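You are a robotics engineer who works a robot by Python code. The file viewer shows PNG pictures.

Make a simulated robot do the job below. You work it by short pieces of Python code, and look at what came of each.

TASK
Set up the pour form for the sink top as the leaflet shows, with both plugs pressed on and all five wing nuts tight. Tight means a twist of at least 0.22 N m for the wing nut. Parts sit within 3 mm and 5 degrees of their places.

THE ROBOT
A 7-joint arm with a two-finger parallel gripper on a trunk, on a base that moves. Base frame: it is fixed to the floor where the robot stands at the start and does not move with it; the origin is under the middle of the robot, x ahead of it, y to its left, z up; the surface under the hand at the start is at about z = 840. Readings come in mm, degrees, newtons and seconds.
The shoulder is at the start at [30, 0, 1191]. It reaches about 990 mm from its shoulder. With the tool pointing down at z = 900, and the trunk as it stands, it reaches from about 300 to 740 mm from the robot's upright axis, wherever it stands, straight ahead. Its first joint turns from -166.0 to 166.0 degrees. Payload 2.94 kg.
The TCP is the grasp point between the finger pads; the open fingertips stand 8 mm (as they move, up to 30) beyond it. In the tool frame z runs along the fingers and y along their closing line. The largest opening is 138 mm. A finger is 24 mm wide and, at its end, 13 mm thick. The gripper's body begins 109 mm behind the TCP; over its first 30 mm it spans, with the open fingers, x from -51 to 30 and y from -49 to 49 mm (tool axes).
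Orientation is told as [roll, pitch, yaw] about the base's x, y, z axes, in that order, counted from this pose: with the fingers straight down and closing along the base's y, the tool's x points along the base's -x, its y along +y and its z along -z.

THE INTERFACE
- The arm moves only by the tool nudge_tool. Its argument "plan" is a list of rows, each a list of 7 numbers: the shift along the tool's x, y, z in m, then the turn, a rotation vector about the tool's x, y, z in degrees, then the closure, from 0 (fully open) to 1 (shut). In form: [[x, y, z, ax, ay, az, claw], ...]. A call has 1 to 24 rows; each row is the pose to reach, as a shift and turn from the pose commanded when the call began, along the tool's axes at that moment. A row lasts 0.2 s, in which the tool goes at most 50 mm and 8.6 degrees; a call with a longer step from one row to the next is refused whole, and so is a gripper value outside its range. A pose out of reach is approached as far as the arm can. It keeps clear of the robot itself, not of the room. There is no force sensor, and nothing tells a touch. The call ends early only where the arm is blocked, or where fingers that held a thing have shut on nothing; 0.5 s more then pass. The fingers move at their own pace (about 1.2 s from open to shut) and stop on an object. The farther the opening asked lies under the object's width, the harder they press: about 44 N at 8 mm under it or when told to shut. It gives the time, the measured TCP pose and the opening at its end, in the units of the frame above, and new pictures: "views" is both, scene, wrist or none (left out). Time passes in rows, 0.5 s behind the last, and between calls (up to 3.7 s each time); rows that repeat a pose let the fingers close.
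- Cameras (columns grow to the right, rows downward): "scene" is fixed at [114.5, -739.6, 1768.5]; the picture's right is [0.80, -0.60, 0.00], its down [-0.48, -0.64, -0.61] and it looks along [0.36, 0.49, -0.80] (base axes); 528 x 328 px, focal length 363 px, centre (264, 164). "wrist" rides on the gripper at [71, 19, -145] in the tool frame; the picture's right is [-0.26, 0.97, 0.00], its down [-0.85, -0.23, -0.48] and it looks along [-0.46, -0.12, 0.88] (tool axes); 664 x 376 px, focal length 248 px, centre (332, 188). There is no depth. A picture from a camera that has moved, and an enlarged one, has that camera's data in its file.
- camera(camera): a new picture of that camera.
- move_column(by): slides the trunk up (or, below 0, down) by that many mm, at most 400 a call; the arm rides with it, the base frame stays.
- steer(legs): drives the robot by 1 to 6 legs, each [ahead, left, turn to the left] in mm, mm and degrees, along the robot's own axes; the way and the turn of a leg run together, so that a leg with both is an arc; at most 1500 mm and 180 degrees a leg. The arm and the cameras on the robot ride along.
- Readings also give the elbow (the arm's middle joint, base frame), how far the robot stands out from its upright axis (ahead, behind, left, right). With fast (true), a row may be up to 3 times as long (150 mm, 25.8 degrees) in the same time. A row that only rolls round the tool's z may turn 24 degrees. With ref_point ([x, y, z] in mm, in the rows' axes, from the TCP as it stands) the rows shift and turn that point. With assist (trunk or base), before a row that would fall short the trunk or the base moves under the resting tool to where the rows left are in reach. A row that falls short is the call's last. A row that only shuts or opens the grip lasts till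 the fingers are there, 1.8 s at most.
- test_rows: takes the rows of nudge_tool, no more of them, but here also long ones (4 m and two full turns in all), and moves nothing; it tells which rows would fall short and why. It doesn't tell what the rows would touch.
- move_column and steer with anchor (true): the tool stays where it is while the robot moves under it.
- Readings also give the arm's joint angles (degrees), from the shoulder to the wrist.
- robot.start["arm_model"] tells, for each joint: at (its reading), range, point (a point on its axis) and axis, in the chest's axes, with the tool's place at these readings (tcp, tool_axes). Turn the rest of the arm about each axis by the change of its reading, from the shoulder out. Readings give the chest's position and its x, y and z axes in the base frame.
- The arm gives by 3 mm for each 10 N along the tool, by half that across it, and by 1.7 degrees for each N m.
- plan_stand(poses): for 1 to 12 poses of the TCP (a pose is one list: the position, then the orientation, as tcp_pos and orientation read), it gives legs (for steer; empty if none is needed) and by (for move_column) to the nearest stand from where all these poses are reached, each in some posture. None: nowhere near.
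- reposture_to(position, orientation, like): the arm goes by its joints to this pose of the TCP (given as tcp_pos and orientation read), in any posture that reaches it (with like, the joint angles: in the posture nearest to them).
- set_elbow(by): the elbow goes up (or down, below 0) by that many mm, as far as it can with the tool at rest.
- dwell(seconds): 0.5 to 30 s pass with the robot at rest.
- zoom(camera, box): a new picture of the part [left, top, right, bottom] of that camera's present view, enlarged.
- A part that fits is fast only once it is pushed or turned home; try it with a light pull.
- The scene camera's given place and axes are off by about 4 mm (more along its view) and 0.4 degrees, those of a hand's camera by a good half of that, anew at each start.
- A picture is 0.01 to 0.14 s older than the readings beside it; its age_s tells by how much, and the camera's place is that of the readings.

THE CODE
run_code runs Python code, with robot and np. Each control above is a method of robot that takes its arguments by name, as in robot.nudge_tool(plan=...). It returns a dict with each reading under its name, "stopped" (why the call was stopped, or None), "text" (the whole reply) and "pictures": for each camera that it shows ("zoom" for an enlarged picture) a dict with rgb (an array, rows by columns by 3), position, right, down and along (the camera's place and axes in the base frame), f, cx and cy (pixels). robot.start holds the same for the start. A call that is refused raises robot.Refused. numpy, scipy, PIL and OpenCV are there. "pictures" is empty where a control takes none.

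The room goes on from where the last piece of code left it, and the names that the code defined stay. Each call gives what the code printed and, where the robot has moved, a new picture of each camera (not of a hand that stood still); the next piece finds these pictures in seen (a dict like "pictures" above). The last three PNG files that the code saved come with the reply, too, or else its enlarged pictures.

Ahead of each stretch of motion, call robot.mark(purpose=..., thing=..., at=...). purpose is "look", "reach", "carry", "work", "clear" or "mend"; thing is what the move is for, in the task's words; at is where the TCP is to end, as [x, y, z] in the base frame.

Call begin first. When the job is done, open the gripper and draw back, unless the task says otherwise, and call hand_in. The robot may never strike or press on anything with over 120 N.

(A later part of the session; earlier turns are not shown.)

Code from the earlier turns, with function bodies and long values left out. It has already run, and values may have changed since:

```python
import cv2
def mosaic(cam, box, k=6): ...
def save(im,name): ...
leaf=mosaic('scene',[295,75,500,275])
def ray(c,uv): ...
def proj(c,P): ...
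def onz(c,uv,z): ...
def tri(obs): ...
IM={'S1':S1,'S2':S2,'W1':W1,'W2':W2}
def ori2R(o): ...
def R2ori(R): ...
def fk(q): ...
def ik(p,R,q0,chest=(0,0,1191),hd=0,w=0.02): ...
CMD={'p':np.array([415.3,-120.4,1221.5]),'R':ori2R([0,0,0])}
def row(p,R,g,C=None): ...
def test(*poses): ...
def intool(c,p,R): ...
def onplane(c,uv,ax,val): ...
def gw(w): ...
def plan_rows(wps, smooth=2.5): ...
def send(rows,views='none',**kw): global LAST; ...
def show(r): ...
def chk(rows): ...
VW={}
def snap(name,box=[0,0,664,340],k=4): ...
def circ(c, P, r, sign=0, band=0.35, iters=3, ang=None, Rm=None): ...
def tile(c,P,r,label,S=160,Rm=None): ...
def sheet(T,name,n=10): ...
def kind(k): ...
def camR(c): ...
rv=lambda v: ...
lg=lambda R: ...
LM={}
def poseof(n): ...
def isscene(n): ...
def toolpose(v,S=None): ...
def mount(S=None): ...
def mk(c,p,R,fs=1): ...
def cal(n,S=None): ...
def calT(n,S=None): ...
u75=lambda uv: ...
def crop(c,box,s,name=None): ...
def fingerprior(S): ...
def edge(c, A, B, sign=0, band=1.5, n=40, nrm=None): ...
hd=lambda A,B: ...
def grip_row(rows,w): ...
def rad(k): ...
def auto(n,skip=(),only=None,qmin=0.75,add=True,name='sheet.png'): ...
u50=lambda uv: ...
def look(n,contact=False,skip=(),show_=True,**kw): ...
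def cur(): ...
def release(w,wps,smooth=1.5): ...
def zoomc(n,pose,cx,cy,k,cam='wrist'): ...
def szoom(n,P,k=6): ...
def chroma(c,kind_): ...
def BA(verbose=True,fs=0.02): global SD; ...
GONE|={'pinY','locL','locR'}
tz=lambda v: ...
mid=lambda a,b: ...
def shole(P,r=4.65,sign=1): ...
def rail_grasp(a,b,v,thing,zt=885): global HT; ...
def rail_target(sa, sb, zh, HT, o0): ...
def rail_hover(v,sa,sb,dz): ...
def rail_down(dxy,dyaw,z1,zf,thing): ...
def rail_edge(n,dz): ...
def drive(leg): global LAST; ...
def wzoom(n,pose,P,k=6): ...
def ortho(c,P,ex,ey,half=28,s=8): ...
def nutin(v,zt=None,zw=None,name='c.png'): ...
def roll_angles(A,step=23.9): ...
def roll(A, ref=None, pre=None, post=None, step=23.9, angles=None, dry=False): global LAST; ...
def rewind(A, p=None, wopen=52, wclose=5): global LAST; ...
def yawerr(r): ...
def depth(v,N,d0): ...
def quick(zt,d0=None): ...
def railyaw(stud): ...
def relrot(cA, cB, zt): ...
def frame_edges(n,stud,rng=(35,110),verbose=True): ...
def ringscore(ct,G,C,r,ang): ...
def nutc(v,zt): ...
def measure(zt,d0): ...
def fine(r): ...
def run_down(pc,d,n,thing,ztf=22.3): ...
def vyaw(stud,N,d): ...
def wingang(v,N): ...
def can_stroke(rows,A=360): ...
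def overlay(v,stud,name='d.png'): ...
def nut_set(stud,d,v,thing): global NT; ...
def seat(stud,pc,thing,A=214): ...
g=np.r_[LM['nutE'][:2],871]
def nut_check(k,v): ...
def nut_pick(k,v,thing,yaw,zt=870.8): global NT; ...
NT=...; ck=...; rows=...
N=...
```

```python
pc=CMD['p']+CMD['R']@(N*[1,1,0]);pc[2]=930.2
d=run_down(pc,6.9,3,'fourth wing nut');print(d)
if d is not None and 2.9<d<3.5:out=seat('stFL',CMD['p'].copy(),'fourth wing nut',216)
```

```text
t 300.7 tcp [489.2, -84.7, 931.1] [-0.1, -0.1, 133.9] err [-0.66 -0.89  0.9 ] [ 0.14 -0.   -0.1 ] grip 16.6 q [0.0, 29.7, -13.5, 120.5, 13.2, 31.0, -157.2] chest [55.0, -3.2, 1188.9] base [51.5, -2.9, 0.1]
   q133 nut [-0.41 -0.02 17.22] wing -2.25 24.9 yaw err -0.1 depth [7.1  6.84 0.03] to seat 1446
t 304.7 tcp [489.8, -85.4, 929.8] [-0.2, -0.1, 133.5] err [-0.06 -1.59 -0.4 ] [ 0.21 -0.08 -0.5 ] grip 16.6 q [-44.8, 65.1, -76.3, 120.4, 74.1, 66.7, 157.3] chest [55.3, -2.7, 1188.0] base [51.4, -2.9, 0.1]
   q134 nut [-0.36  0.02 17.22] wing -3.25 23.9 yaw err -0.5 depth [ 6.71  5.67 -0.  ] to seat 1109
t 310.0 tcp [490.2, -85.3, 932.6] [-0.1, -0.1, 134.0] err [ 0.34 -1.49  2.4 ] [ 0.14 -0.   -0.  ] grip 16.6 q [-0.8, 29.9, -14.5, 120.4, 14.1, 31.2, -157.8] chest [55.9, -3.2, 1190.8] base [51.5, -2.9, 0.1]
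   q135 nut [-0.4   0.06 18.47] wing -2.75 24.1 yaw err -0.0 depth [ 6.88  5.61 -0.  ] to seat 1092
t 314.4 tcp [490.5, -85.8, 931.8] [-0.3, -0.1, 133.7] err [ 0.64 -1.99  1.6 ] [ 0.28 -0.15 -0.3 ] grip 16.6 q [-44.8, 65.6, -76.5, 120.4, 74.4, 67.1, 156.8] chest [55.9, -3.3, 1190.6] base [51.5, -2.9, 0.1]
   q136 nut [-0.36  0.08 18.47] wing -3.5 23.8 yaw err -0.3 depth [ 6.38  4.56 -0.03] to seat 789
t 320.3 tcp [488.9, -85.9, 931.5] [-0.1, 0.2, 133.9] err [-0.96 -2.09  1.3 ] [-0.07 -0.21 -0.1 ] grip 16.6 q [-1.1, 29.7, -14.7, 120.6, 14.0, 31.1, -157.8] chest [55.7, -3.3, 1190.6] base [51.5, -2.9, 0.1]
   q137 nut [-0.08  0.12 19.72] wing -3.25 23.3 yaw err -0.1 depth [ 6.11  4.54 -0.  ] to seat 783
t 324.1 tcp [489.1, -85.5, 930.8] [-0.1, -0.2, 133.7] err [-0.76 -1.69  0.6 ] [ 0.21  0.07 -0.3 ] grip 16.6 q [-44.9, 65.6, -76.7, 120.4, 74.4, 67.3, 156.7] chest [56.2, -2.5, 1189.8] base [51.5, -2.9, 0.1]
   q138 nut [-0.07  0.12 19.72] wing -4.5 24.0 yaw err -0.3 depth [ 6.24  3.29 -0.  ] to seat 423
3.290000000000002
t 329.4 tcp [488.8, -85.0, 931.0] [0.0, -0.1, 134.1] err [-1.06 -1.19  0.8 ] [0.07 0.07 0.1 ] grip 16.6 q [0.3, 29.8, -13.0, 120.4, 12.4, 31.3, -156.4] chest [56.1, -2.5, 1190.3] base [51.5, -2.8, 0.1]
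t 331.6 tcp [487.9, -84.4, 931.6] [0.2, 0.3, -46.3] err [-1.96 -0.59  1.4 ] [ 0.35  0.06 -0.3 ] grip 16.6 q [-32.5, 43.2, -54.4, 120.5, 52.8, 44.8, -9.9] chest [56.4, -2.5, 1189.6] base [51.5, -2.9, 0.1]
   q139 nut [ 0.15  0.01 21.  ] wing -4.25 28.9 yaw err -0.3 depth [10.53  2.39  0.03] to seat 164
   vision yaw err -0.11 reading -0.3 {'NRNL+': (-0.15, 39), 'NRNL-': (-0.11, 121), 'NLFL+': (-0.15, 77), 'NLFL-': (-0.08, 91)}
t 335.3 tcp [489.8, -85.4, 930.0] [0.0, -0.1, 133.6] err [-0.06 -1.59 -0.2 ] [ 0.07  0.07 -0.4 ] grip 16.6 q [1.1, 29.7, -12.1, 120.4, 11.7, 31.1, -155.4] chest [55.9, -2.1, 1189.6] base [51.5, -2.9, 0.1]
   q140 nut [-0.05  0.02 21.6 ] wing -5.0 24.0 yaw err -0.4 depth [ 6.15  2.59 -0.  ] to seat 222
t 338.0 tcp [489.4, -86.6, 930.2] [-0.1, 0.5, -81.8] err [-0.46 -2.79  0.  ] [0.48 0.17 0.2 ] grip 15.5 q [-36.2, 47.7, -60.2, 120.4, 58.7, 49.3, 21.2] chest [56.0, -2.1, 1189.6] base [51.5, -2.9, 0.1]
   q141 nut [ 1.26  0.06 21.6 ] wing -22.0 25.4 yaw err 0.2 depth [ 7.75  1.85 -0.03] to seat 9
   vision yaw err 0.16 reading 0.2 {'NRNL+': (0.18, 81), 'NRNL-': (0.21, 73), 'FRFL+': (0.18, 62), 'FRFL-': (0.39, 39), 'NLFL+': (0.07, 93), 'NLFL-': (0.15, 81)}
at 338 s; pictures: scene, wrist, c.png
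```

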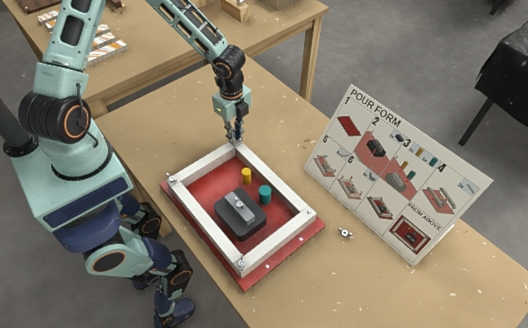

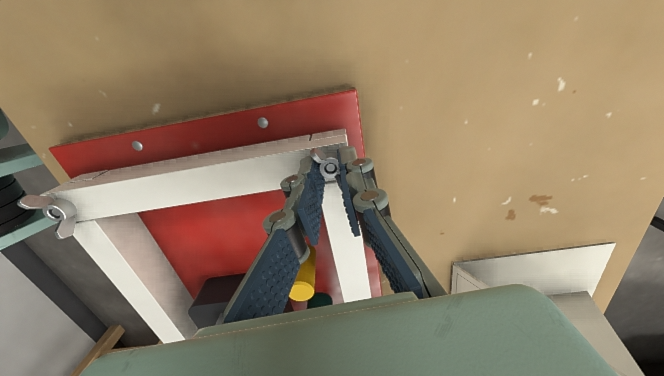

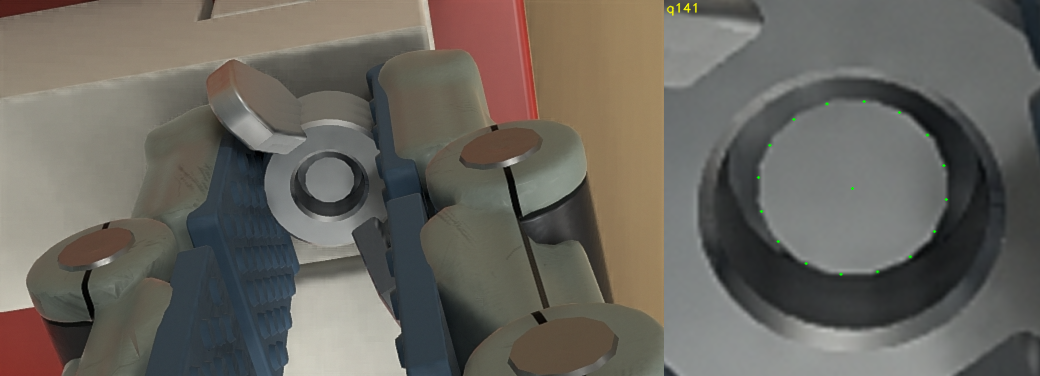

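```python
robot.mark(purpose='work',thing='fourth wing nut',at=list(CMD['p']))
r=roll(8);N,a,d=measure(21.6,1.85);y=vyaw('stFL',N,d)
```

```text
t 338.7 tcp [489.4, -86.5, 930.2] [0.0, 0.4, -89.6] err [-0.46 -2.69  0.  ] [0.4 0.  0.4] grip 16.1 q [-37.3, 49.3, -61.9, 120.3, 60.3, 50.8, 28.1] chest [55.7, -2.1, 1190.0] base [51.5, -2.9, 0.1]
   q142 nut [ 1.22  0.02 21.6 ] wing -23.25 28.8 yaw err 0.4 depth [ 7.47  1.81 -0.  ] to seat -3
   vision yaw err 0.44 reading 0.4 {'NRNL+': (0.41, 67), 'NRNL-': (0.43, 63), 'FRFL+': (0.48, 65), 'NLFL+': (0.41, 93), 'NLFL-': (0.5, 82)}
at 339 s; pictures: scene, wrist, c.png
```

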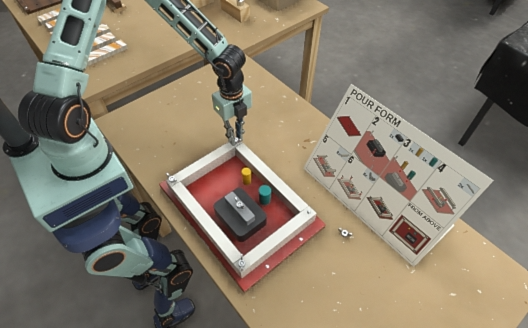

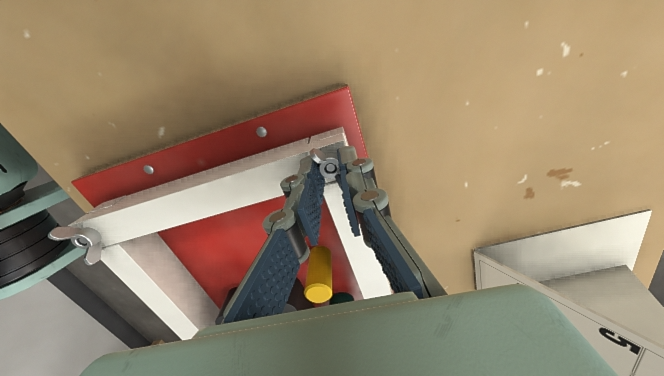

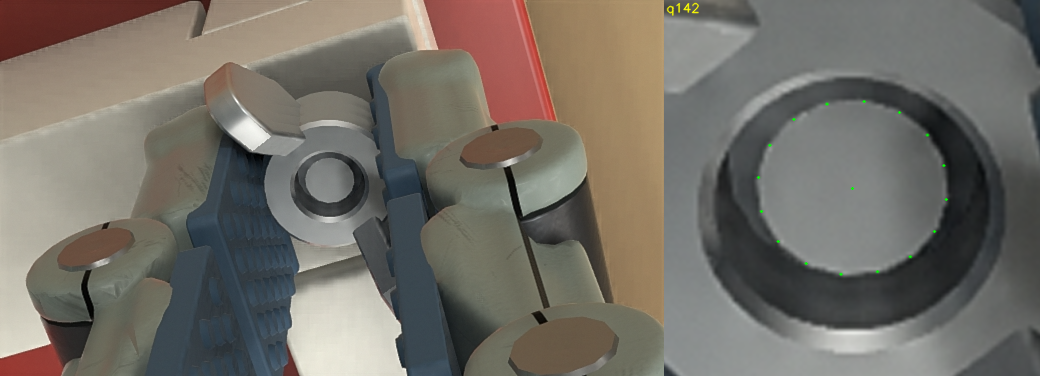

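```python
robot.mark(purpose='work',thing='fourth wing nut',at=list(CMD['p']))
r=roll(3.5);N,a,d=measure(21.6,1.85);y=vyaw('stFL',N,d)
c=cal('v25');print('leaflet foot',onz(c,u50((975,215)),838.7),onz(c,u50((968,570)),838.7))
s=cal('S2');IM['Sleaf']=leaf;print(onz(cal('Sleaf'),(51,562),838.7),onz(cal('Sleaf'),(712,1150),838.7))
print(tri([(cal('Sleaf'),(185,356)),(cal('v25'),u50((1265,277)))]))
```

```text
t 339.1 tcp [489.4, -86.4, 930.2] [-0.2, 0.4, -92.6] err [-0.46 -2.59  0.  ] [0.41 0.18 0.9 ] grip 16.1 q [-37.5, 49.6, -62.3, 120.3, 60.6, 51.1, 30.8] chest [55.7, -2.1, 1190.0] base [51.5, -2.9, 0.1]
   q143 nut [ 1.14  0.01 21.6 ] wing -23.75 27.7 yaw err 0.9 depth [ 6.39  1.85 -0.  ] to seat 9
   vision yaw err 0.9 reading 0.9 {'NRNL+': (0.91, 63), 'NRNL-': (0.88, 57), 'FRFL+': (0.99, 65), 'NLFL+': (0.84, 87), 'NLFL-': (0.91, 81)}
leaflet foot [ 623.13 -262.94  838.7 ] [ 639.78 -556.92  838.7 ]
[ 624.42 -261.88  838.7 ] [ 648.78 -681.34  838.7 ]
(array([ 681.27, -272.22,  953.71]), np.float64(14.32925141818023))
at 339 s; pictures: scene, wrist, c.png
```

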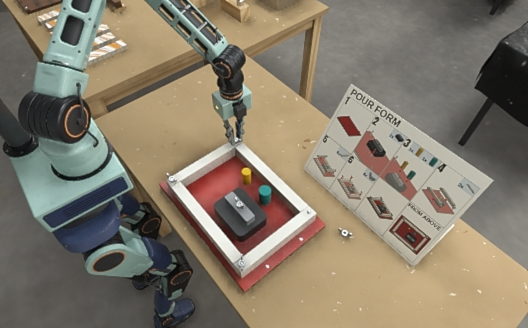

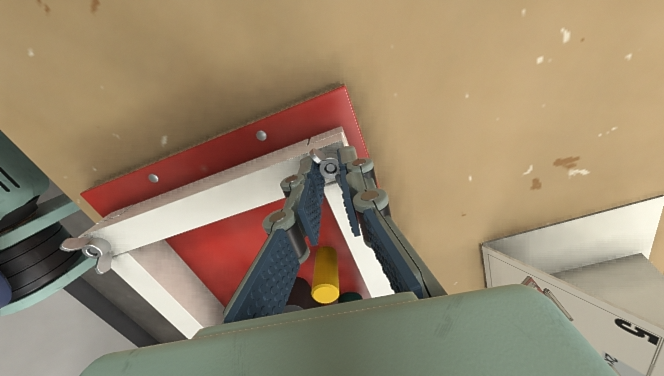

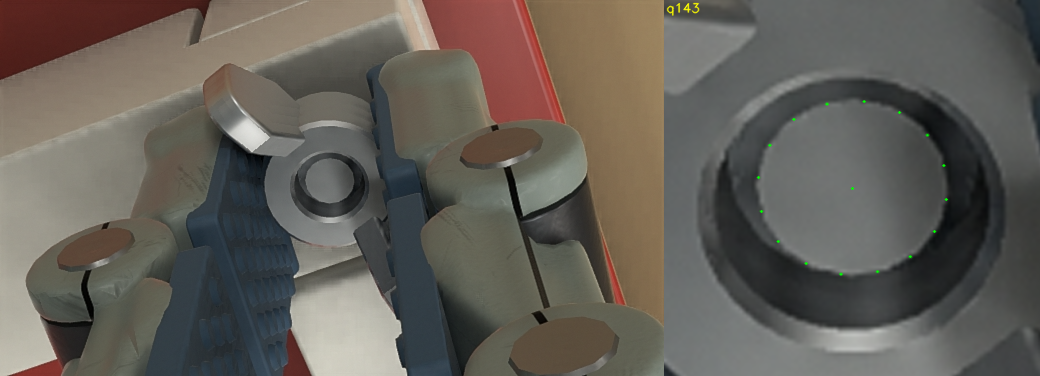

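```python
CMD['o'][2]=(CMD['o'][2]+180)%360-180
robot.mark(purpose='clear',thing='fourth wing nut',at=list(CMD['p']+[0,0,40]))
r=send(release(40,[dict(dp=[0,0,40],v=35)]))
g=np.r_[LM['nutB'][:2],871]+[0.3,0.8,-0.5]
rows=plan_rows([dict(p=g+[-5,25,92],o=[0,0,-67]),dict(p=g+[0,0,55]),dict(p=g+[0,0,24],v=24)],smooth=2)
ck=chk(np.vstack([rows,np.r_[g,0,0,-67,.5]]));print(ck)
if ck[1].startswith('every'):
    robot.mark(purpose='reach',thing='fifth wing nut',at=list(g))
    r=send(rows);c=nut_check('nutB','v60')
    s=szoom('GnutFL',LM['stFL']);save(np.hstack([c['rgb'],cv2.resize(s['rgb'],(605,376))]),'c.png')
```

```text
t 340.8 tcp [489.6, -84.7, 972.3] [-0.1, 0.4, -93.7] err [-0.26 -0.89  2.1 ] [ 0.41  0.07 -0.2 ] grip 40.0 q [-41.0, 45.9, -67.5, 119.8, 55.0, 54.6, 35.7] chest [55.7, -2.1, 1189.9] base [51.5, -2.9, 0.1]
(15, 'every row is in reach')
t 344.1 tcp [564.5, -506.2, 894.4] [-0.1, -0.1, -67.5] err [-2.25 -2.75 -0.1 ] [-0.13  0.05 -0.5 ] grip 40.0 q [32.2, 80.4, -51.4, 37.1, 52.4, 76.2, 6.1] chest [54.9, -3.3, 1189.3] base [51.5, -2.9, 0.1]
scr3 [-0.03  0.45]; nutB [ 0.35 -0.04]; 
rms 0.44 outliers []
M [ 0.21  1.73 -0.77  0.15  0.14  0.21] +- [0.16 0.12 0.61 0.02 0.03 0.02]
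v60 [-0.09 -0.06 -0.44 -0.01 -0.01  0.13] +- [0.27 0.25 0.37 0.08 0.08 0.08]
tool [ 564.41 -506.26  893.96] [ -0.1   -0.12 -67.37] minus cmd [-2.33 -2.8  -0.54] [-0.14  0.05 -0.37]
[0.17 0.09 0.  ] 8.369653644628293 0.7222222222222222 (-1.75, 26.5)
at 344 s; pictures: scene, wrist, sheet.png, c.png
```

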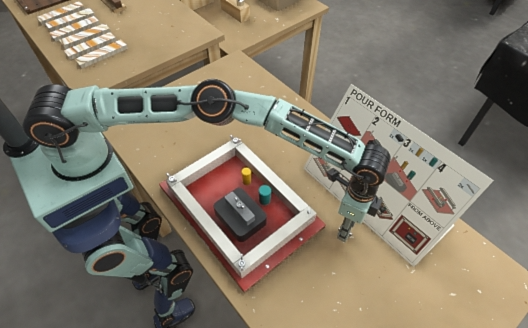

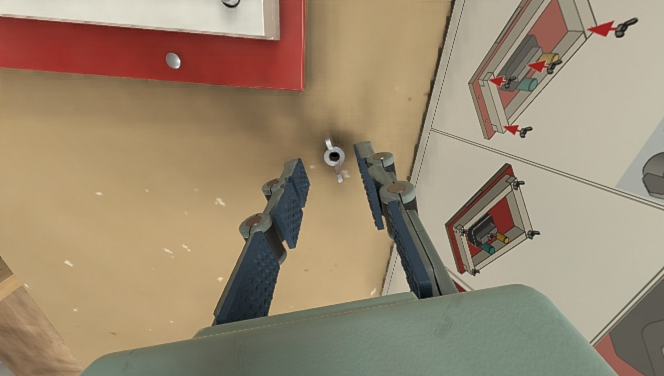

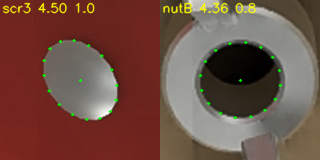

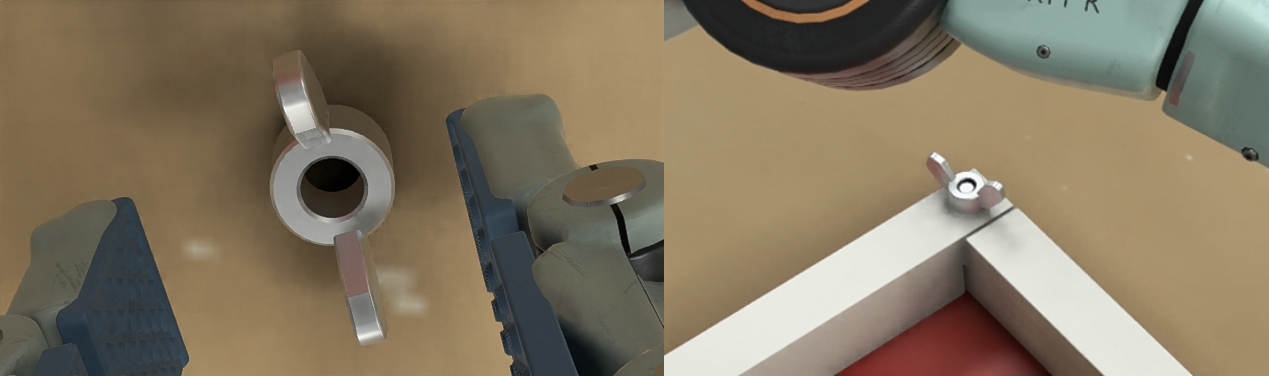

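```python
CMD['p']=CMD['p']+[-1.5,-1.6,0];CMD['o']=CMD['o']+[0,0,-.25];CMD['R']=ori2R(CMD['o']);VW['v60']['contact']=True
if nut_pick('nutB','v61','fifth wing nut',-67.5):
    o=[0,0,101];tp=LM['stFR']+[0,0,5+11]-ori2R(o)@NT
    rows=plan_rows([dict(dp=[-5,2,35],o=[0,0,-45],v=22,w=8.5),dict(p=[545,-487,955],o=[0,0,5],w=8.5),dict(p=tp+[0,0,12],o=[0,0,88],w=8.5),dict(p=tp,o=o,v=10,w=8.5)],smooth=2)
    ck=can_stroke(rows);print(len(rows),ck)
    if ck.startswith('every'):
        robot.mark(purpose='carry',thing='fifth wing nut',at=list(tp-[0,0,8]))
        r=send(rows);GONE.add('stFR')
        c=look('v62',True,show_=False)
        nutin('v62',zt=NT[2]);NT=nutc('v62',NT[2]);p,R=toolpose('v62');dd=LM['stFR']-(p+R@(NT+[0,0,11]));print(NT,'stud - nut foot',dd)
        print(frame_edges('v62','stFR'));print(frame_edges('v60','stFR'));save(overlay('v62','stFR'),'d.png')
```

```text
t 345.9 tcp [566.1, -504.1, 871.0] [-0.1, -0.1, -67.5] err [-0.85 -0.37 -0.02] [-0.13  0.05 -0.  ] grip 16.7 q [32.2, 82.2, -50.5, 36.8, 52.5, 74.3, 6.4] chest [55.0, -3.3, 1189.3] base [51.5, -2.9, 0.1]
scr3 [-0.27 -0.29]; 
rms 0.43 outliers []
M [ 0.24  1.76 -0.74  0.15  0.14  0.21] +- [0.16 0.12 0.61 0.02 0.03 0.02]
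v61 [ 0.12  0.25 -0.24  0.03 -0.01  0.07] +- [0.36 0.29 0.47 0.08 0.08 0.08]
tool [ 566.22 -503.85  870.76] [ -0.08  -0.08 -67.43] minus cmd [-0.73 -0.12 -0.26] [-0.1   0.05  0.07]
nut in tool [-1.09 -0.02 21.04] 8.081 0.62 [-1.01 -0.08 21.04] 4.856 0.99 world [ 566.6  -504.9   849.71]
NT [-1.01 -0.09 21.04] (-1.5, 25.2) moved [ 0.04 -0.58  0.  ]
22 every row is in reach
t 350.7 tcp [505.2, -415.9, 942.4] [0.1, -0.2, 101.2] err [-1.48 -1.13 -1.67] [0.18 0.14 0.2 ] grip 16.7 q [26.7, 52.0, -29.0, 79.2, 27.3, 56.1, -162.8] chest [55.1, -3.3, 1189.0] base [51.5, -2.9, 0.1]
scr3 [-0.18 -1.09]; scr4 [ 0.68 -1.29]; 
rms 0.43 outliers []
M [ 0.22  1.75 -0.77  0.15  0.14  0.21] +- [0.16 0.12 0.61 0.02 0.03 0.02]
v62 [ 0.18  0.97  0.85 -0.04  0.02 -0.03] +- [0.32 0.31 0.47 0.08 0.07 0.08]
tool [ 505.38 -414.93  943.25] [  0.13  -0.16 101.17] minus cmd [-1.3  -0.16 -0.81] [0.14 0.16 0.17]
nut in tool [-0.95 -0.16 21.04] 7.96 0.65 [-1.03 -0.09 21.04] 4.861 0.74 world [ 505.3  -413.92  922.21]
[-1.02 -0.1  21.04] stud - nut foot [ 1.35  0.07 -4.18]
{'short-out': (0.07, 77, 0.38), 'short-in': (0.15, 76, 0.02), 'long-out': (-0.11, 64, -0.57), 'long-in': (-0.14, 46, 0.87)}
{'short-out': (-0.08, 44, 1.59)}
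at 351 s; pictures: scene, wrist, sheet.png, c.png, d.png
```

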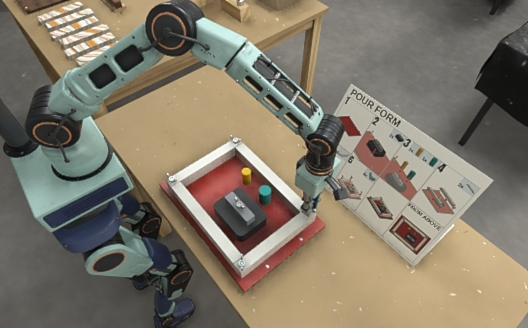

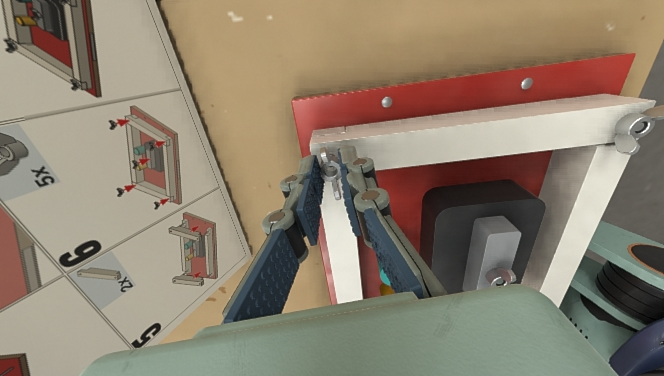

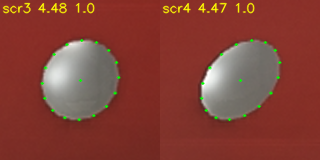

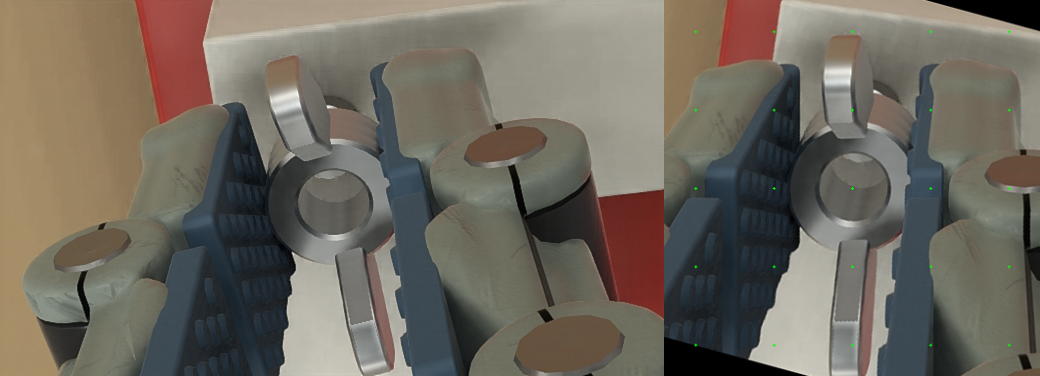

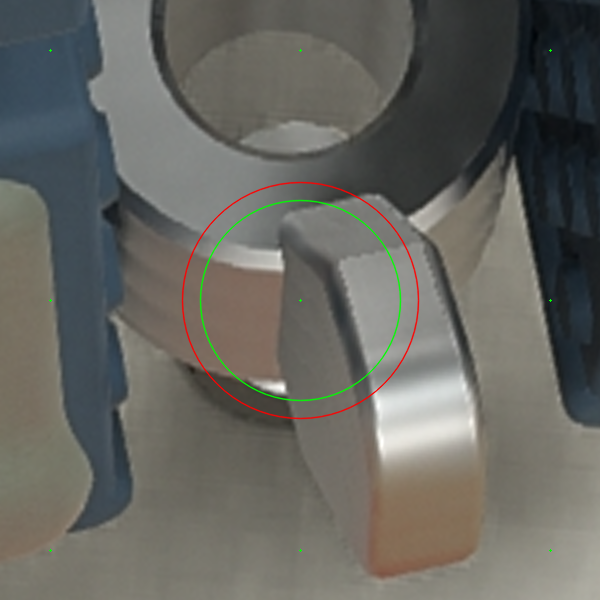

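```python
if nut_set('stFR',np.array([1.15,0.1,-4.4]),'v63','fifth wing nut'):
    robot.mark(purpose='work',thing='fifth wing nut',at=list(CMD['p']))
    r=roll(360,ref=NT*[1,1,0])
    if r:N,a,d=measure(NT[2],6.85)
```

```text
t 351.6 tcp [507.1, -414.5, 936.6] [0.0, -0.1, 100.9] err [-0.73  0.17  1.93] [ 0.1   0.02 -0.1 ] grip 16.7 q [26.9, 52.7, -28.5, 79.2, 27.6, 55.2, -162.7] chest [54.8, -3.0, 1189.1] base [51.5, -2.9, 0.1]
scr3 [0.24 0.32]; scr4 [-0.06  0.31]; 
rms 0.43 outliers []
M [ 0.23  1.75 -0.77  0.15  0.14  0.21] +- [0.16 0.12 0.61 0.02 0.03 0.02]
v63 [-0.51 -0.14 -0.61 -0.   -0.03 -0.01] +- [0.32 0.3  0.46 0.08 0.07 0.08]
tool [ 506.59 -414.64  935.99] [ -0.03  -0.09 100.89] minus cmd [-1.24  0.03  1.33] [ 0.09 -0.01 -0.11]
nut in tool [ 2.24 -0.14 21.04] 8.054 0.57 [ 2.46 -0.17 21.04] 5.036 0.68 world [ 507.15 -416.77  914.95]
stud - nut foot [ 0.09 -0.18  3.09] shift in hand [0.   0.07 0.  ] (np.float32(4.6612544), np.float64(8.299999999999969), np.float64(-0.06000000000000022))
t 355.5 tcp [507.6, -415.5, 934.8] [-0.2, -0.3, 102.7] err [-0.23 -0.83  0.13] [ 0.33 -0.13  1.7 ] grip 16.7 q [5.5, 85.8, -87.7, 79.3, 85.6, 88.8, 172.6] chest [55.8, -3.5, 1188.7] base [51.5, -2.9, 0.1]
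   q144 nut [-1.03 -0.05 21.04] wing -2.0 29.5 yaw err 1.7 depth [ 5.51  7.07 -0.  ] to seat 1512
at 356 s; pictures: scene, wrist, sheet.png, c.png
```

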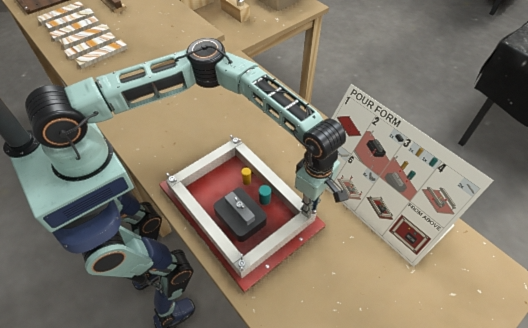

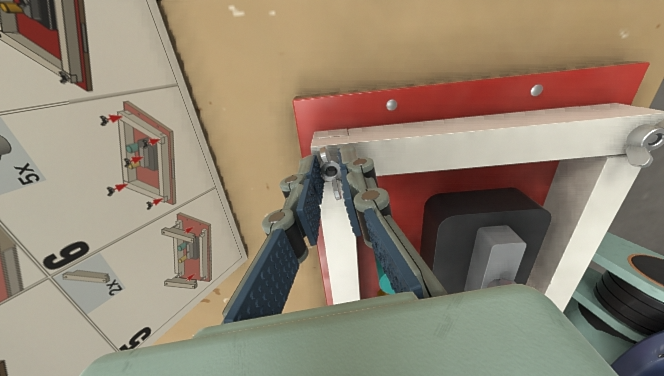

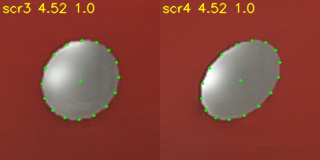

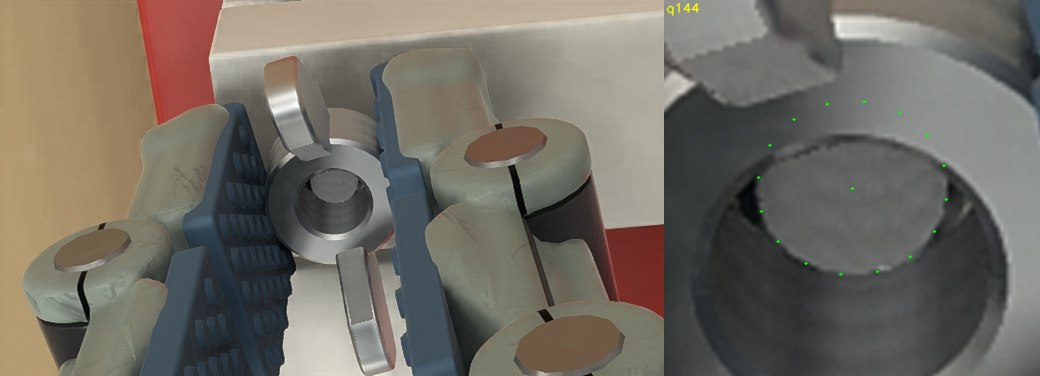

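```python
pc=CMD['p']+CMD['R']@(N*[1,1,0]);pc[2]=931.2
robot.mark(purpose='work',thing='fifth wing nut',at=list(pc))
r=rewind(364.5,pc)
if r and not r['stopped']:
    e=yawerr(r)
    if abs(e)>.7:CMD['o']=CMD['o']+[0,0,e];CMD['R']=ori2R(CMD['o']);print('yaw bookkeeping',e)
    N,a,d=measure(17.2,6.95)
    if 15.5<r['grip_width']<17.6 and abs(N[0])<1.6 and abs(a)<16:
        r=roll(360,ref=N*[1,1,0] if abs(N[0])>.9 else None)
        if r:N,a,d=measure(17.2,5.7)
```

```text
t 361.3 tcp [506.9, -413.4, 931.3] [-0.2, -0.2, 107.3] err [-0.78  0.25  0.1 ] [ 0.25 -0.14  1.8 ] grip 16.7 q [23.8, 54.3, -33.8, 79.8, 33.3, 55.9, -172.7] chest [56.7, -2.5, 1189.8] base [51.5, -2.9, 0.1]
yaw bookkeeping 1.7996472786262863
   q145 nut [ 0.94  0.07 17.2 ] wing 2.75 26.1 yaw err 0.0 depth [ 6.    6.99 -0.03] to seat 1489
t 365.5 tcp [506.0, -413.7, 931.3] [-0.1, -0.2, 107.5] err [-1.68 -0.05  0.1 ] [ 0.22 -0.04  0.2 ] grip 16.7 q [6.2, 78.9, -78.3, 79.7, 76.9, 80.9, 169.0] chest [56.8, -2.6, 1189.4] base [51.5, -2.9, 0.1]
   q146 nut [ 0.91  0.03 17.2 ] wing 2.75 28.0 yaw err 0.2 depth [ 5.45  5.9  -0.  ] to seat 1175
at 365 s; pictures: scene, wrist, c.png
```

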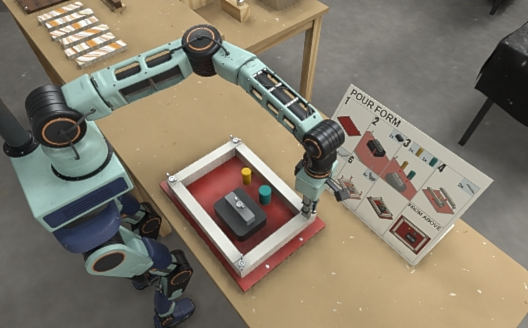

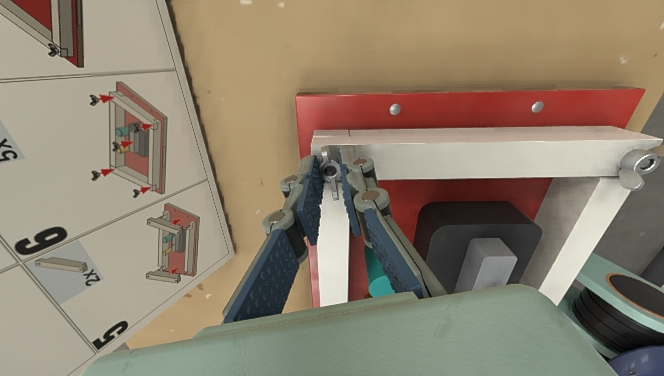

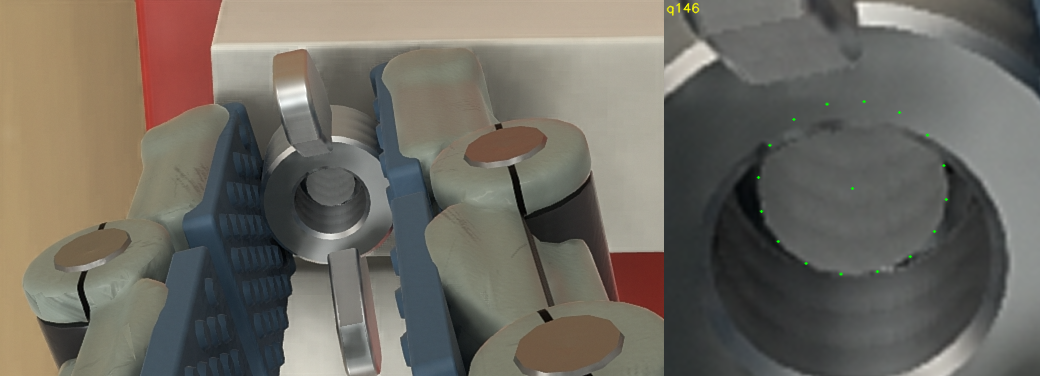

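```python
def book(r):
    e=yawerr(r)
    if abs(e)>.7 and abs(r['joint angles'][6])>170:CMD['o']=CMD['o']+[0,0,e];CMD['R']=ori2R(CMD['o']);print('yaw bookkeeping',e)
    return r
pc=CMD['p']+CMD['R']@[.6,0,0];pc[2]=931.0
robot.mark(purpose='work',thing='fifth wing nut',at=list(pc));d=5.78
for i,A in enumerate((358.5,360)):
    r=rewind(A,pc if i==0 else None)
    if r is None or not fine(book(r)):break
    zt=22.3-(d-1.82);N,a,d1=measure(zt,d)
    if abs(N[0])>1.6 or abs(a)>9:break
    r=roll(360,ref=N*[1,1,0] if abs(N[0])>.9 else None)
    if r is None or not fine(book(r)):break
    d-=1.25;N,a,d1=measure(zt,d)
```

```text
t 370.8 tcp [507.3, -413.6, 932.1] [0.1, -0.3, 106.0] err [-0.56  0.62  1.1 ] [0.26 0.18 0.2 ] grip 16.7 q [25.2, 54.1, -31.4, 79.2, 30.8, 55.6, -169.7] chest [55.6, -3.3, 1190.7] base [51.5, -2.9, 0.1]
   q147 nut [-0.54  0.01 18.34] wing 1.5 27.6 yaw err 0.2 depth [ 6.04  5.84 -0.06] to seat 1158
t 374.6 tcp [507.6, -415.3, 930.0] [-0.2, -0.1, 105.9] err [-0.26 -1.08 -1.  ] [ 0.15 -0.17  0.1 ] grip 16.7 q [6.2, 79.0, -78.2, 79.8, 77.1, 80.7, 170.3] chest [55.8, -2.7, 1189.2] base [51.5, -2.9, 0.1]
   q148 nut [-0.49 -0.03 18.34] wing 1.0 25.9 yaw err 0.1 depth [ 5.12  4.53 -0.  ] to seat 780
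t 379.9 tcp [507.2, -413.9, 930.9] [0.2, 0.0, 106.1] err [-0.66  0.32 -0.1 ] [-0.05  0.19  0.3 ] grip 16.7 q [26.4, 53.2, -29.1, 79.5, 28.3, 54.7, -168.3] chest [55.4, -2.5, 1189.1] base [51.5, -2.9, 0.1]
   q149 nut [ 0.37  0.03 19.59] wing 1.75 27.6 yaw err 0.3 depth [ 5.59  4.49 -0.03] to seat 769
t 383.8 tcp [507.6, -413.6, 929.4] [0.0, -0.1, 106.0] err [-0.26  0.62 -1.6 ] [0.1  0.03 0.2 ] grip 16.7 q [6.3, 78.0, -76.8, 79.7, 75.6, 79.6, 170.7] chest [55.5, -3.1, 1191.4] base [51.5, -2.9, 0.1]
   q150 nut [ 0.45  0.04 19.59] wing 1.25 27.3 yaw err 0.2 depth [5.82 3.14 0.03] to seat 380
at 384 s; pictures: scene, wrist, c.png
```

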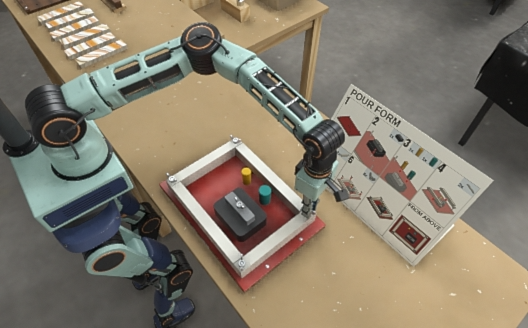

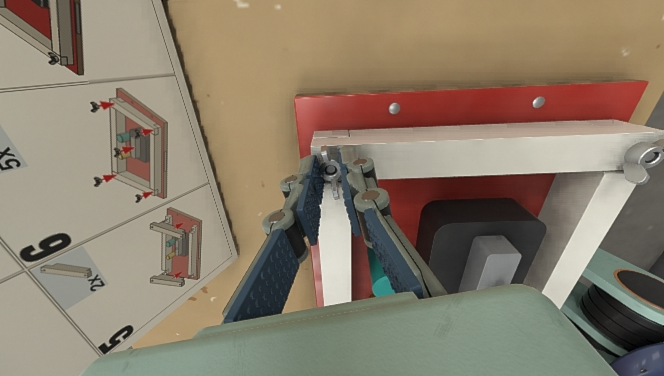

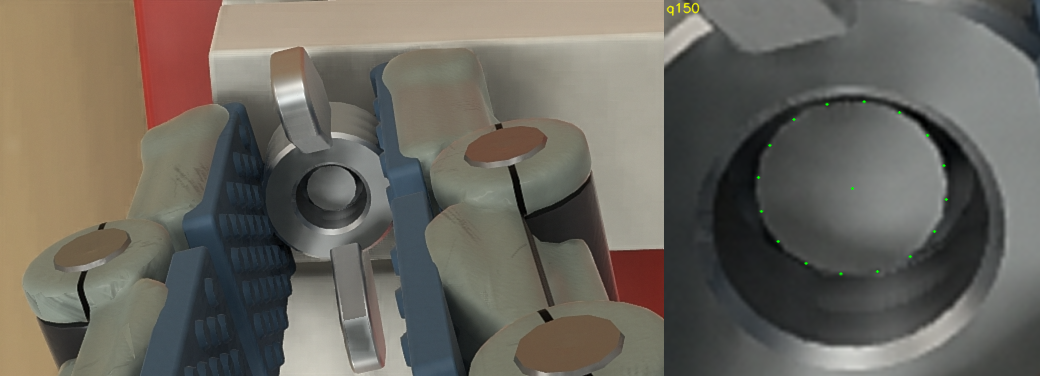

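```python
out=seat('stFR',CMD['p']+[0,0,-.3],'fifth wing nut',226)
```

```text
t 389.6 tcp [507.3, -414.7, 930.1] [0.0, -0.2, 105.9] err [-0.56 -0.48 -0.6 ] [0.19 0.05 0.1 ] grip 16.7 q [27.1, 53.0, -28.2, 79.4, 27.6, 54.6, -167.7] chest [55.2, -2.8, 1190.2] base [51.5, -2.9, 0.1]
t 391.9 tcp [508.0, -412.9, 931.6] [0.1, 0.1, -74.2] err [0.14 1.32 0.9 ] [ 0.12 -0.07  0.  ] grip 16.7 q [12.4, 64.5, -56.8, 79.8, 56.1, 65.9, -2.8] chest [55.6, -2.5, 1190.9] base [51.5, -2.9, 0.1]
   q151 nut [-0.58 -0.03 21.  ] wing 1.25 28.0 yaw err 0.0 depth [ 7.11  2.47 -0.  ] to seat 187
   vision yaw err 0.23 reading 0.0 {'NRNL-': (0.16, 24), 'FRFL+': (0.33, 38), 'FRFL-': (0.31, 41), 'NRFR+': (0.17, 80), 'NRFR-': (0.24, 81)}
t 395.6 tcp [506.5, -414.0, 930.6] [0.5, -0.1, 106.1] err [-1.36  0.22 -0.1 ] [-0.04  0.51  0.3 ] grip 16.7 q [29.7, 52.2, -23.4, 79.2, 22.7, 53.6, -164.8] chest [55.6, -2.8, 1190.8] base [51.5, -2.9, 0.1]
   q152 nut [-0.43 -0.05 21.6 ] wing 2.0 27.6 yaw err 0.3 depth [ 6.29  2.57 -0.  ] to seat 216
t 398.3 tcp [506.4, -415.6, 931.0] [-0.2, -0.2, -119.7] err [-1.46 -1.38  0.3 ] [-0.07  0.27  0.5 ] grip 15.8 q [10.3, 67.9, -62.5, 79.5, 61.1, 69.4, 40.8] chest [54.9, -4.0, 1189.2] base [51.4, -2.9, 0.1]
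   q153 nut [ 1.5  -0.08 21.6 ] wing -22.75 19.6 yaw err 0.5 depth [ 4.91  1.91 -0.  ] to seat 26
   vision yaw err 0.63 reading 0.5 {'NRNL+': (0.67, 76), 'NRNL-': (0.6, 39), 'FRFL+': (0.71, 72), 'FRFL-': (0.7, 56), 'NRFR+': (0.48, 72), 'NRFR-': (0.58, 34)}
at 398 s; pictures: scene, wrist, c.png
```

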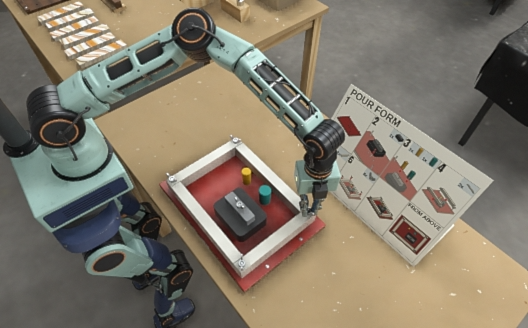

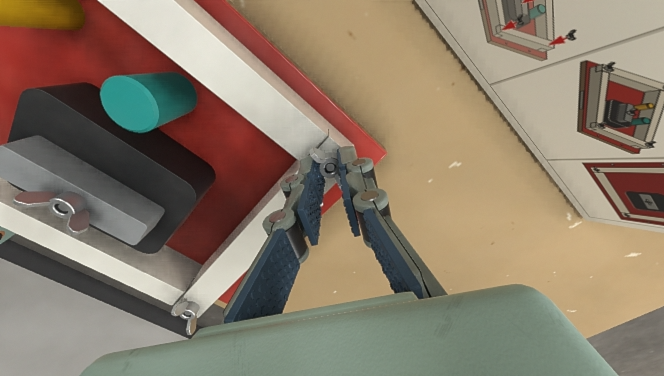

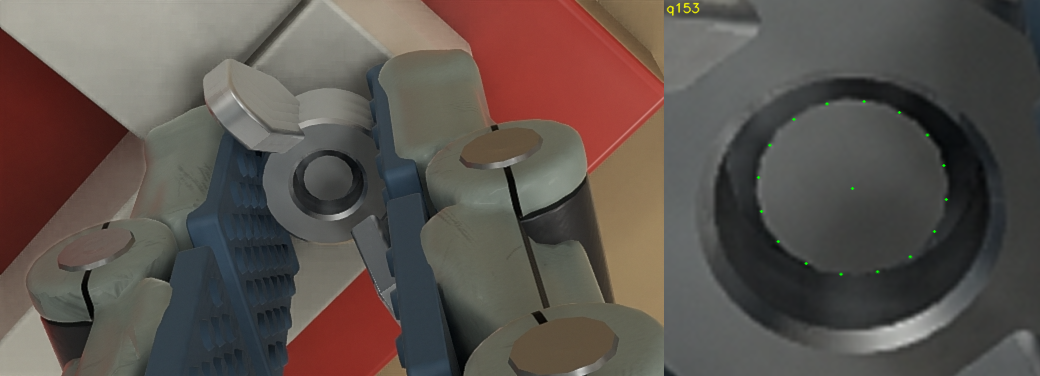

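```python
robot.mark(purpose='work',thing='fifth wing nut',at=list(CMD['p']))
r=roll(7);N,a,d=measure(21.6,1.85);y=vyaw('stFR',N,d)
s=szoom('GnutNR2',LM['stNR']);sheet([ortho(cal(n),LM['stNR']+[0,0,12.5],[1,0,0],[0,1,0],s=9) for n in('GnutNR','GnutNR2')],'d.png')
```

```text
t 398.9 tcp [506.5, -415.4, 931.0] [-0.4, -0.2, -126.0] err [-1.36 -1.18  0.3 ] [0.08 0.44 1.2 ] grip 15.8 q [10.1, 68.3, -63.0, 79.3, 61.5, 69.9, 47.1] chest [54.8, -4.1, 1189.2] base [51.5, -2.9, 0.1]
   q154 nut [ 1.37 -0.1  21.6 ] wing -24.0 16.9 yaw err 1.2 depth [4.66 1.75 0.03] to seat -20
   vision yaw err 1.29 reading 1.2 {'NRNL+': (1.19, 75), 'NRNL-': (1.28, 33), 'FRFL+': (1.39, 85), 'FRFL-': (1.38, 65), 'NRFR+': (1.18, 62)}
at 399 s; pictures: scene, wrist, c.png, d.png
```

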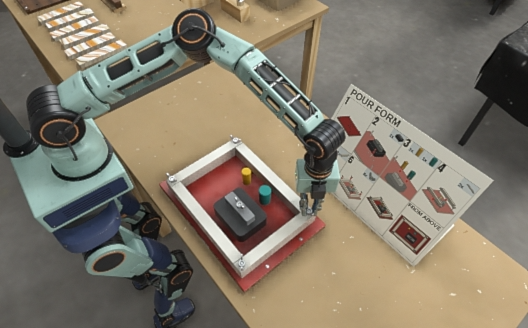

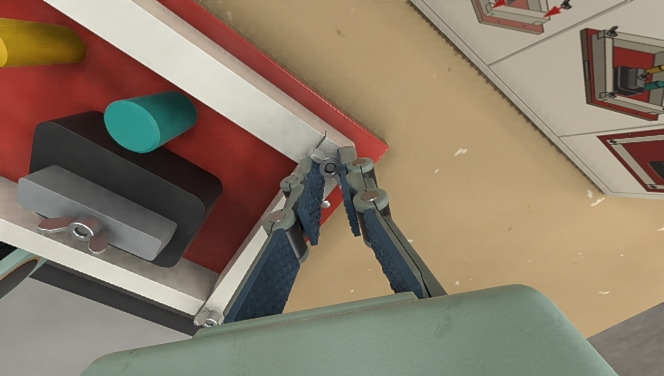

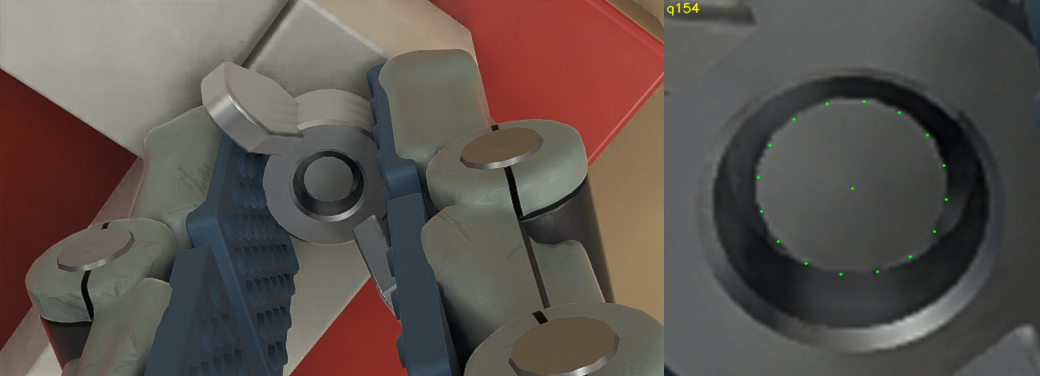

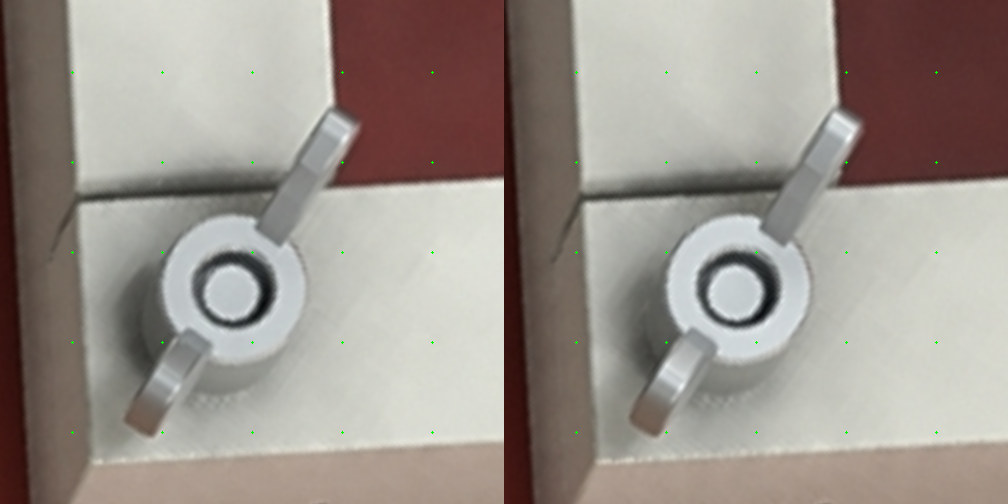

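```python
CMD['o'][2]=(CMD['o'][2]+180)%360-180
robot.mark(purpose='clear',thing='fifth wing nut',at=list(CMD['p']+[0,0,38]))
r=send(release(40,[dict(dp=[0,0,38],v=35)]))
g=np.r_[LM['stNR'][:2]+[0.6,0.2],930.8]
rows=plan_rows([dict(p=g+[8,0,44],o=[0,0,-140]),dict(p=g+[0,0,24],v=24)],smooth=2)
print(chk(rows))
robot.mark(purpose='reach',thing='first wing nut',at=list(g))
r=send(rows)
c=look('v64',True,show_=False);p,R=toolpose('v64');c=wzoom('v64z','v64',LM['stNR'],6);P,r_,q=circ(c,LM['stNR'],3.0,-1);print(P-LM['stNR'],r_,q,'in tool',R.T@(P-p),wingang('v64',R.T@(P+[0,0,1.85]-p)));save(c,'c.png')
```

```text
t 400.3 tcp [507.2, -415.1, 969.4] [-0.3, 0.2, -127.0] err [-0.66 -0.88  0.7 ] [0.34 0.12 0.2 ] grip 40.1 q [9.7, 65.6, -65.7, 78.5, 60.0, 73.9, 48.6] chest [55.4, -1.6, 1190.2] base [51.5, -2.9, 0.1]
(8, 'every row is in reach')
t 402.3 tcp [275.9, -427.3, 956.3] [-0.3, -0.1, -140.0] err [-1.56 -1.28  1.5 ] [ 0.17  0.27 -0.  ] grip 40.1 q [16.8, 57.4, -69.3, 109.1, 62.1, 62.9, 27.1] chest [55.4, -1.5, 1190.0] base [51.5, -2.9, 0.1]
scr4 [ 0.67 -0.11]; 
rms 0.43 outliers []
M [ 0.21  1.74 -0.78  0.15  0.14  0.21] +- [0.16 0.12 0.61 0.02 0.03 0.02]
v64 [-0.66  0.27 -0.05 -0.03 -0.02 -0.01] +- [0.33 0.35 0.52 0.08 0.08 0.08]
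tool [ 275.24 -427.03  956.25] [  -0.27   -0.1  -140.01] minus cmd [-2.22 -1.02  1.45] [ 0.14  0.25 -0.01]
[-0.11  0.16  0.  ] 3.037218156013841 1.0 in tool [ 1.89  0.45 49.22] (-16.75, 19.0)
at 402 s; pictures: scene, wrist, sheet.png, c.png
```

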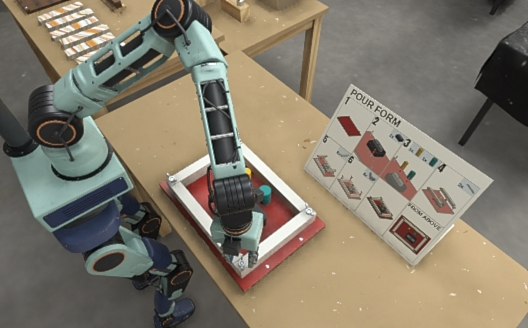

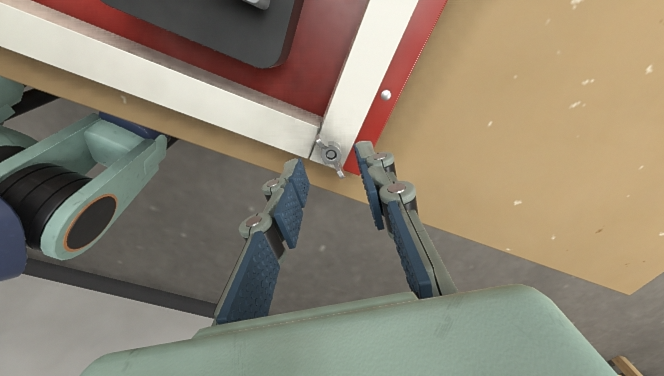

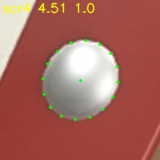

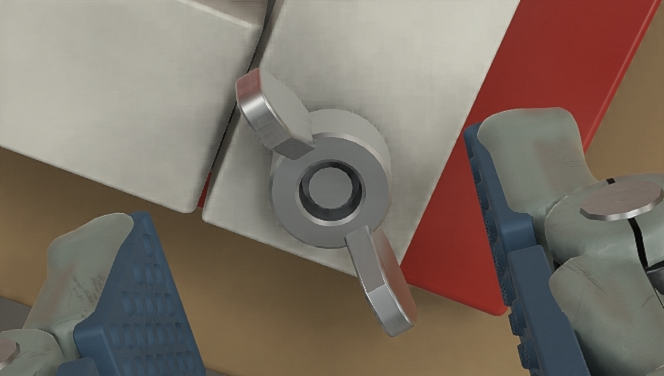

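```python
g=CMD['p']+[1.1,0.6,0];g[2]=929.9
robot.mark(purpose='reach',thing='first wing nut',at=list(g))
r=send(grip_row(plan_rows([dict(p=g,v=12)],smooth=2),5))
N,a0,d=measure(22,1.85);y0=vyaw('stNR',N,d)
if 15.2<r['grip_width']<17.6 and abs(N[0])<2.2 and not r['stopped']:
    robot.mark(purpose='work',thing='first wing nut',at=list(g))
    r=roll(11.5);N,a,d=measure(22,1.85);y=vyaw('stNR',N,d);print('nut turned',11.5+(a-a0)-(y-y0),'give',y-y0)
```

```text
t 404.9 tcp [277.5, -427.3, 929.8] [-0.4, -0.2, -140.0] err [-1.06 -1.88 -0.1 ] [ 0.18  0.41 -0.  ] grip 16.5 q [17.7, 59.8, -66.9, 109.3, 64.9, 60.9, 26.1] chest [55.2, -1.7, 1190.7] base [51.5, -2.9, 0.1]
   q155 nut [-0.17 -0.18 22.  ] wing -16.75 19.4 yaw err -0.0 depth [ 5.77  1.93 -0.  ] to seat 32
   vision yaw err 0.0 reading -0.0 {'NRNL+': (0.01, 100), 'NRNL-': (0.01, 98), 'NRFR+': (-0.03, 36), 'NRFR-': (-0.03, 47)}
t 405.5 tcp [277.0, -427.1, 930.1] [-0.2, -0.3, -150.2] err [-1.56 -1.68  0.2 ] [0.03 0.36 1.3 ] grip 16.5 q [17.2, 60.5, -67.7, 109.5, 65.9, 61.6, 35.6] chest [55.2, -1.6, 1190.7] base [51.5, -2.8, 0.1]
   q156 nut [-1.06 -0.07 22.  ] wing -26.5 16.7 yaw err 1.3 depth [ 5.93  1.91 -0.  ] to seat 26
   vision yaw err 1.52 reading 1.3 {'NRNL+': (1.52, 105), 'NRNL-': (1.52, 103), 'NRFR+': (1.54, 39), 'NRFR-': (1.48, 43)}
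nut turned 0.2356744210467201 give 1.51432557895328
at 406 s; pictures: scene, wrist, c.png
```

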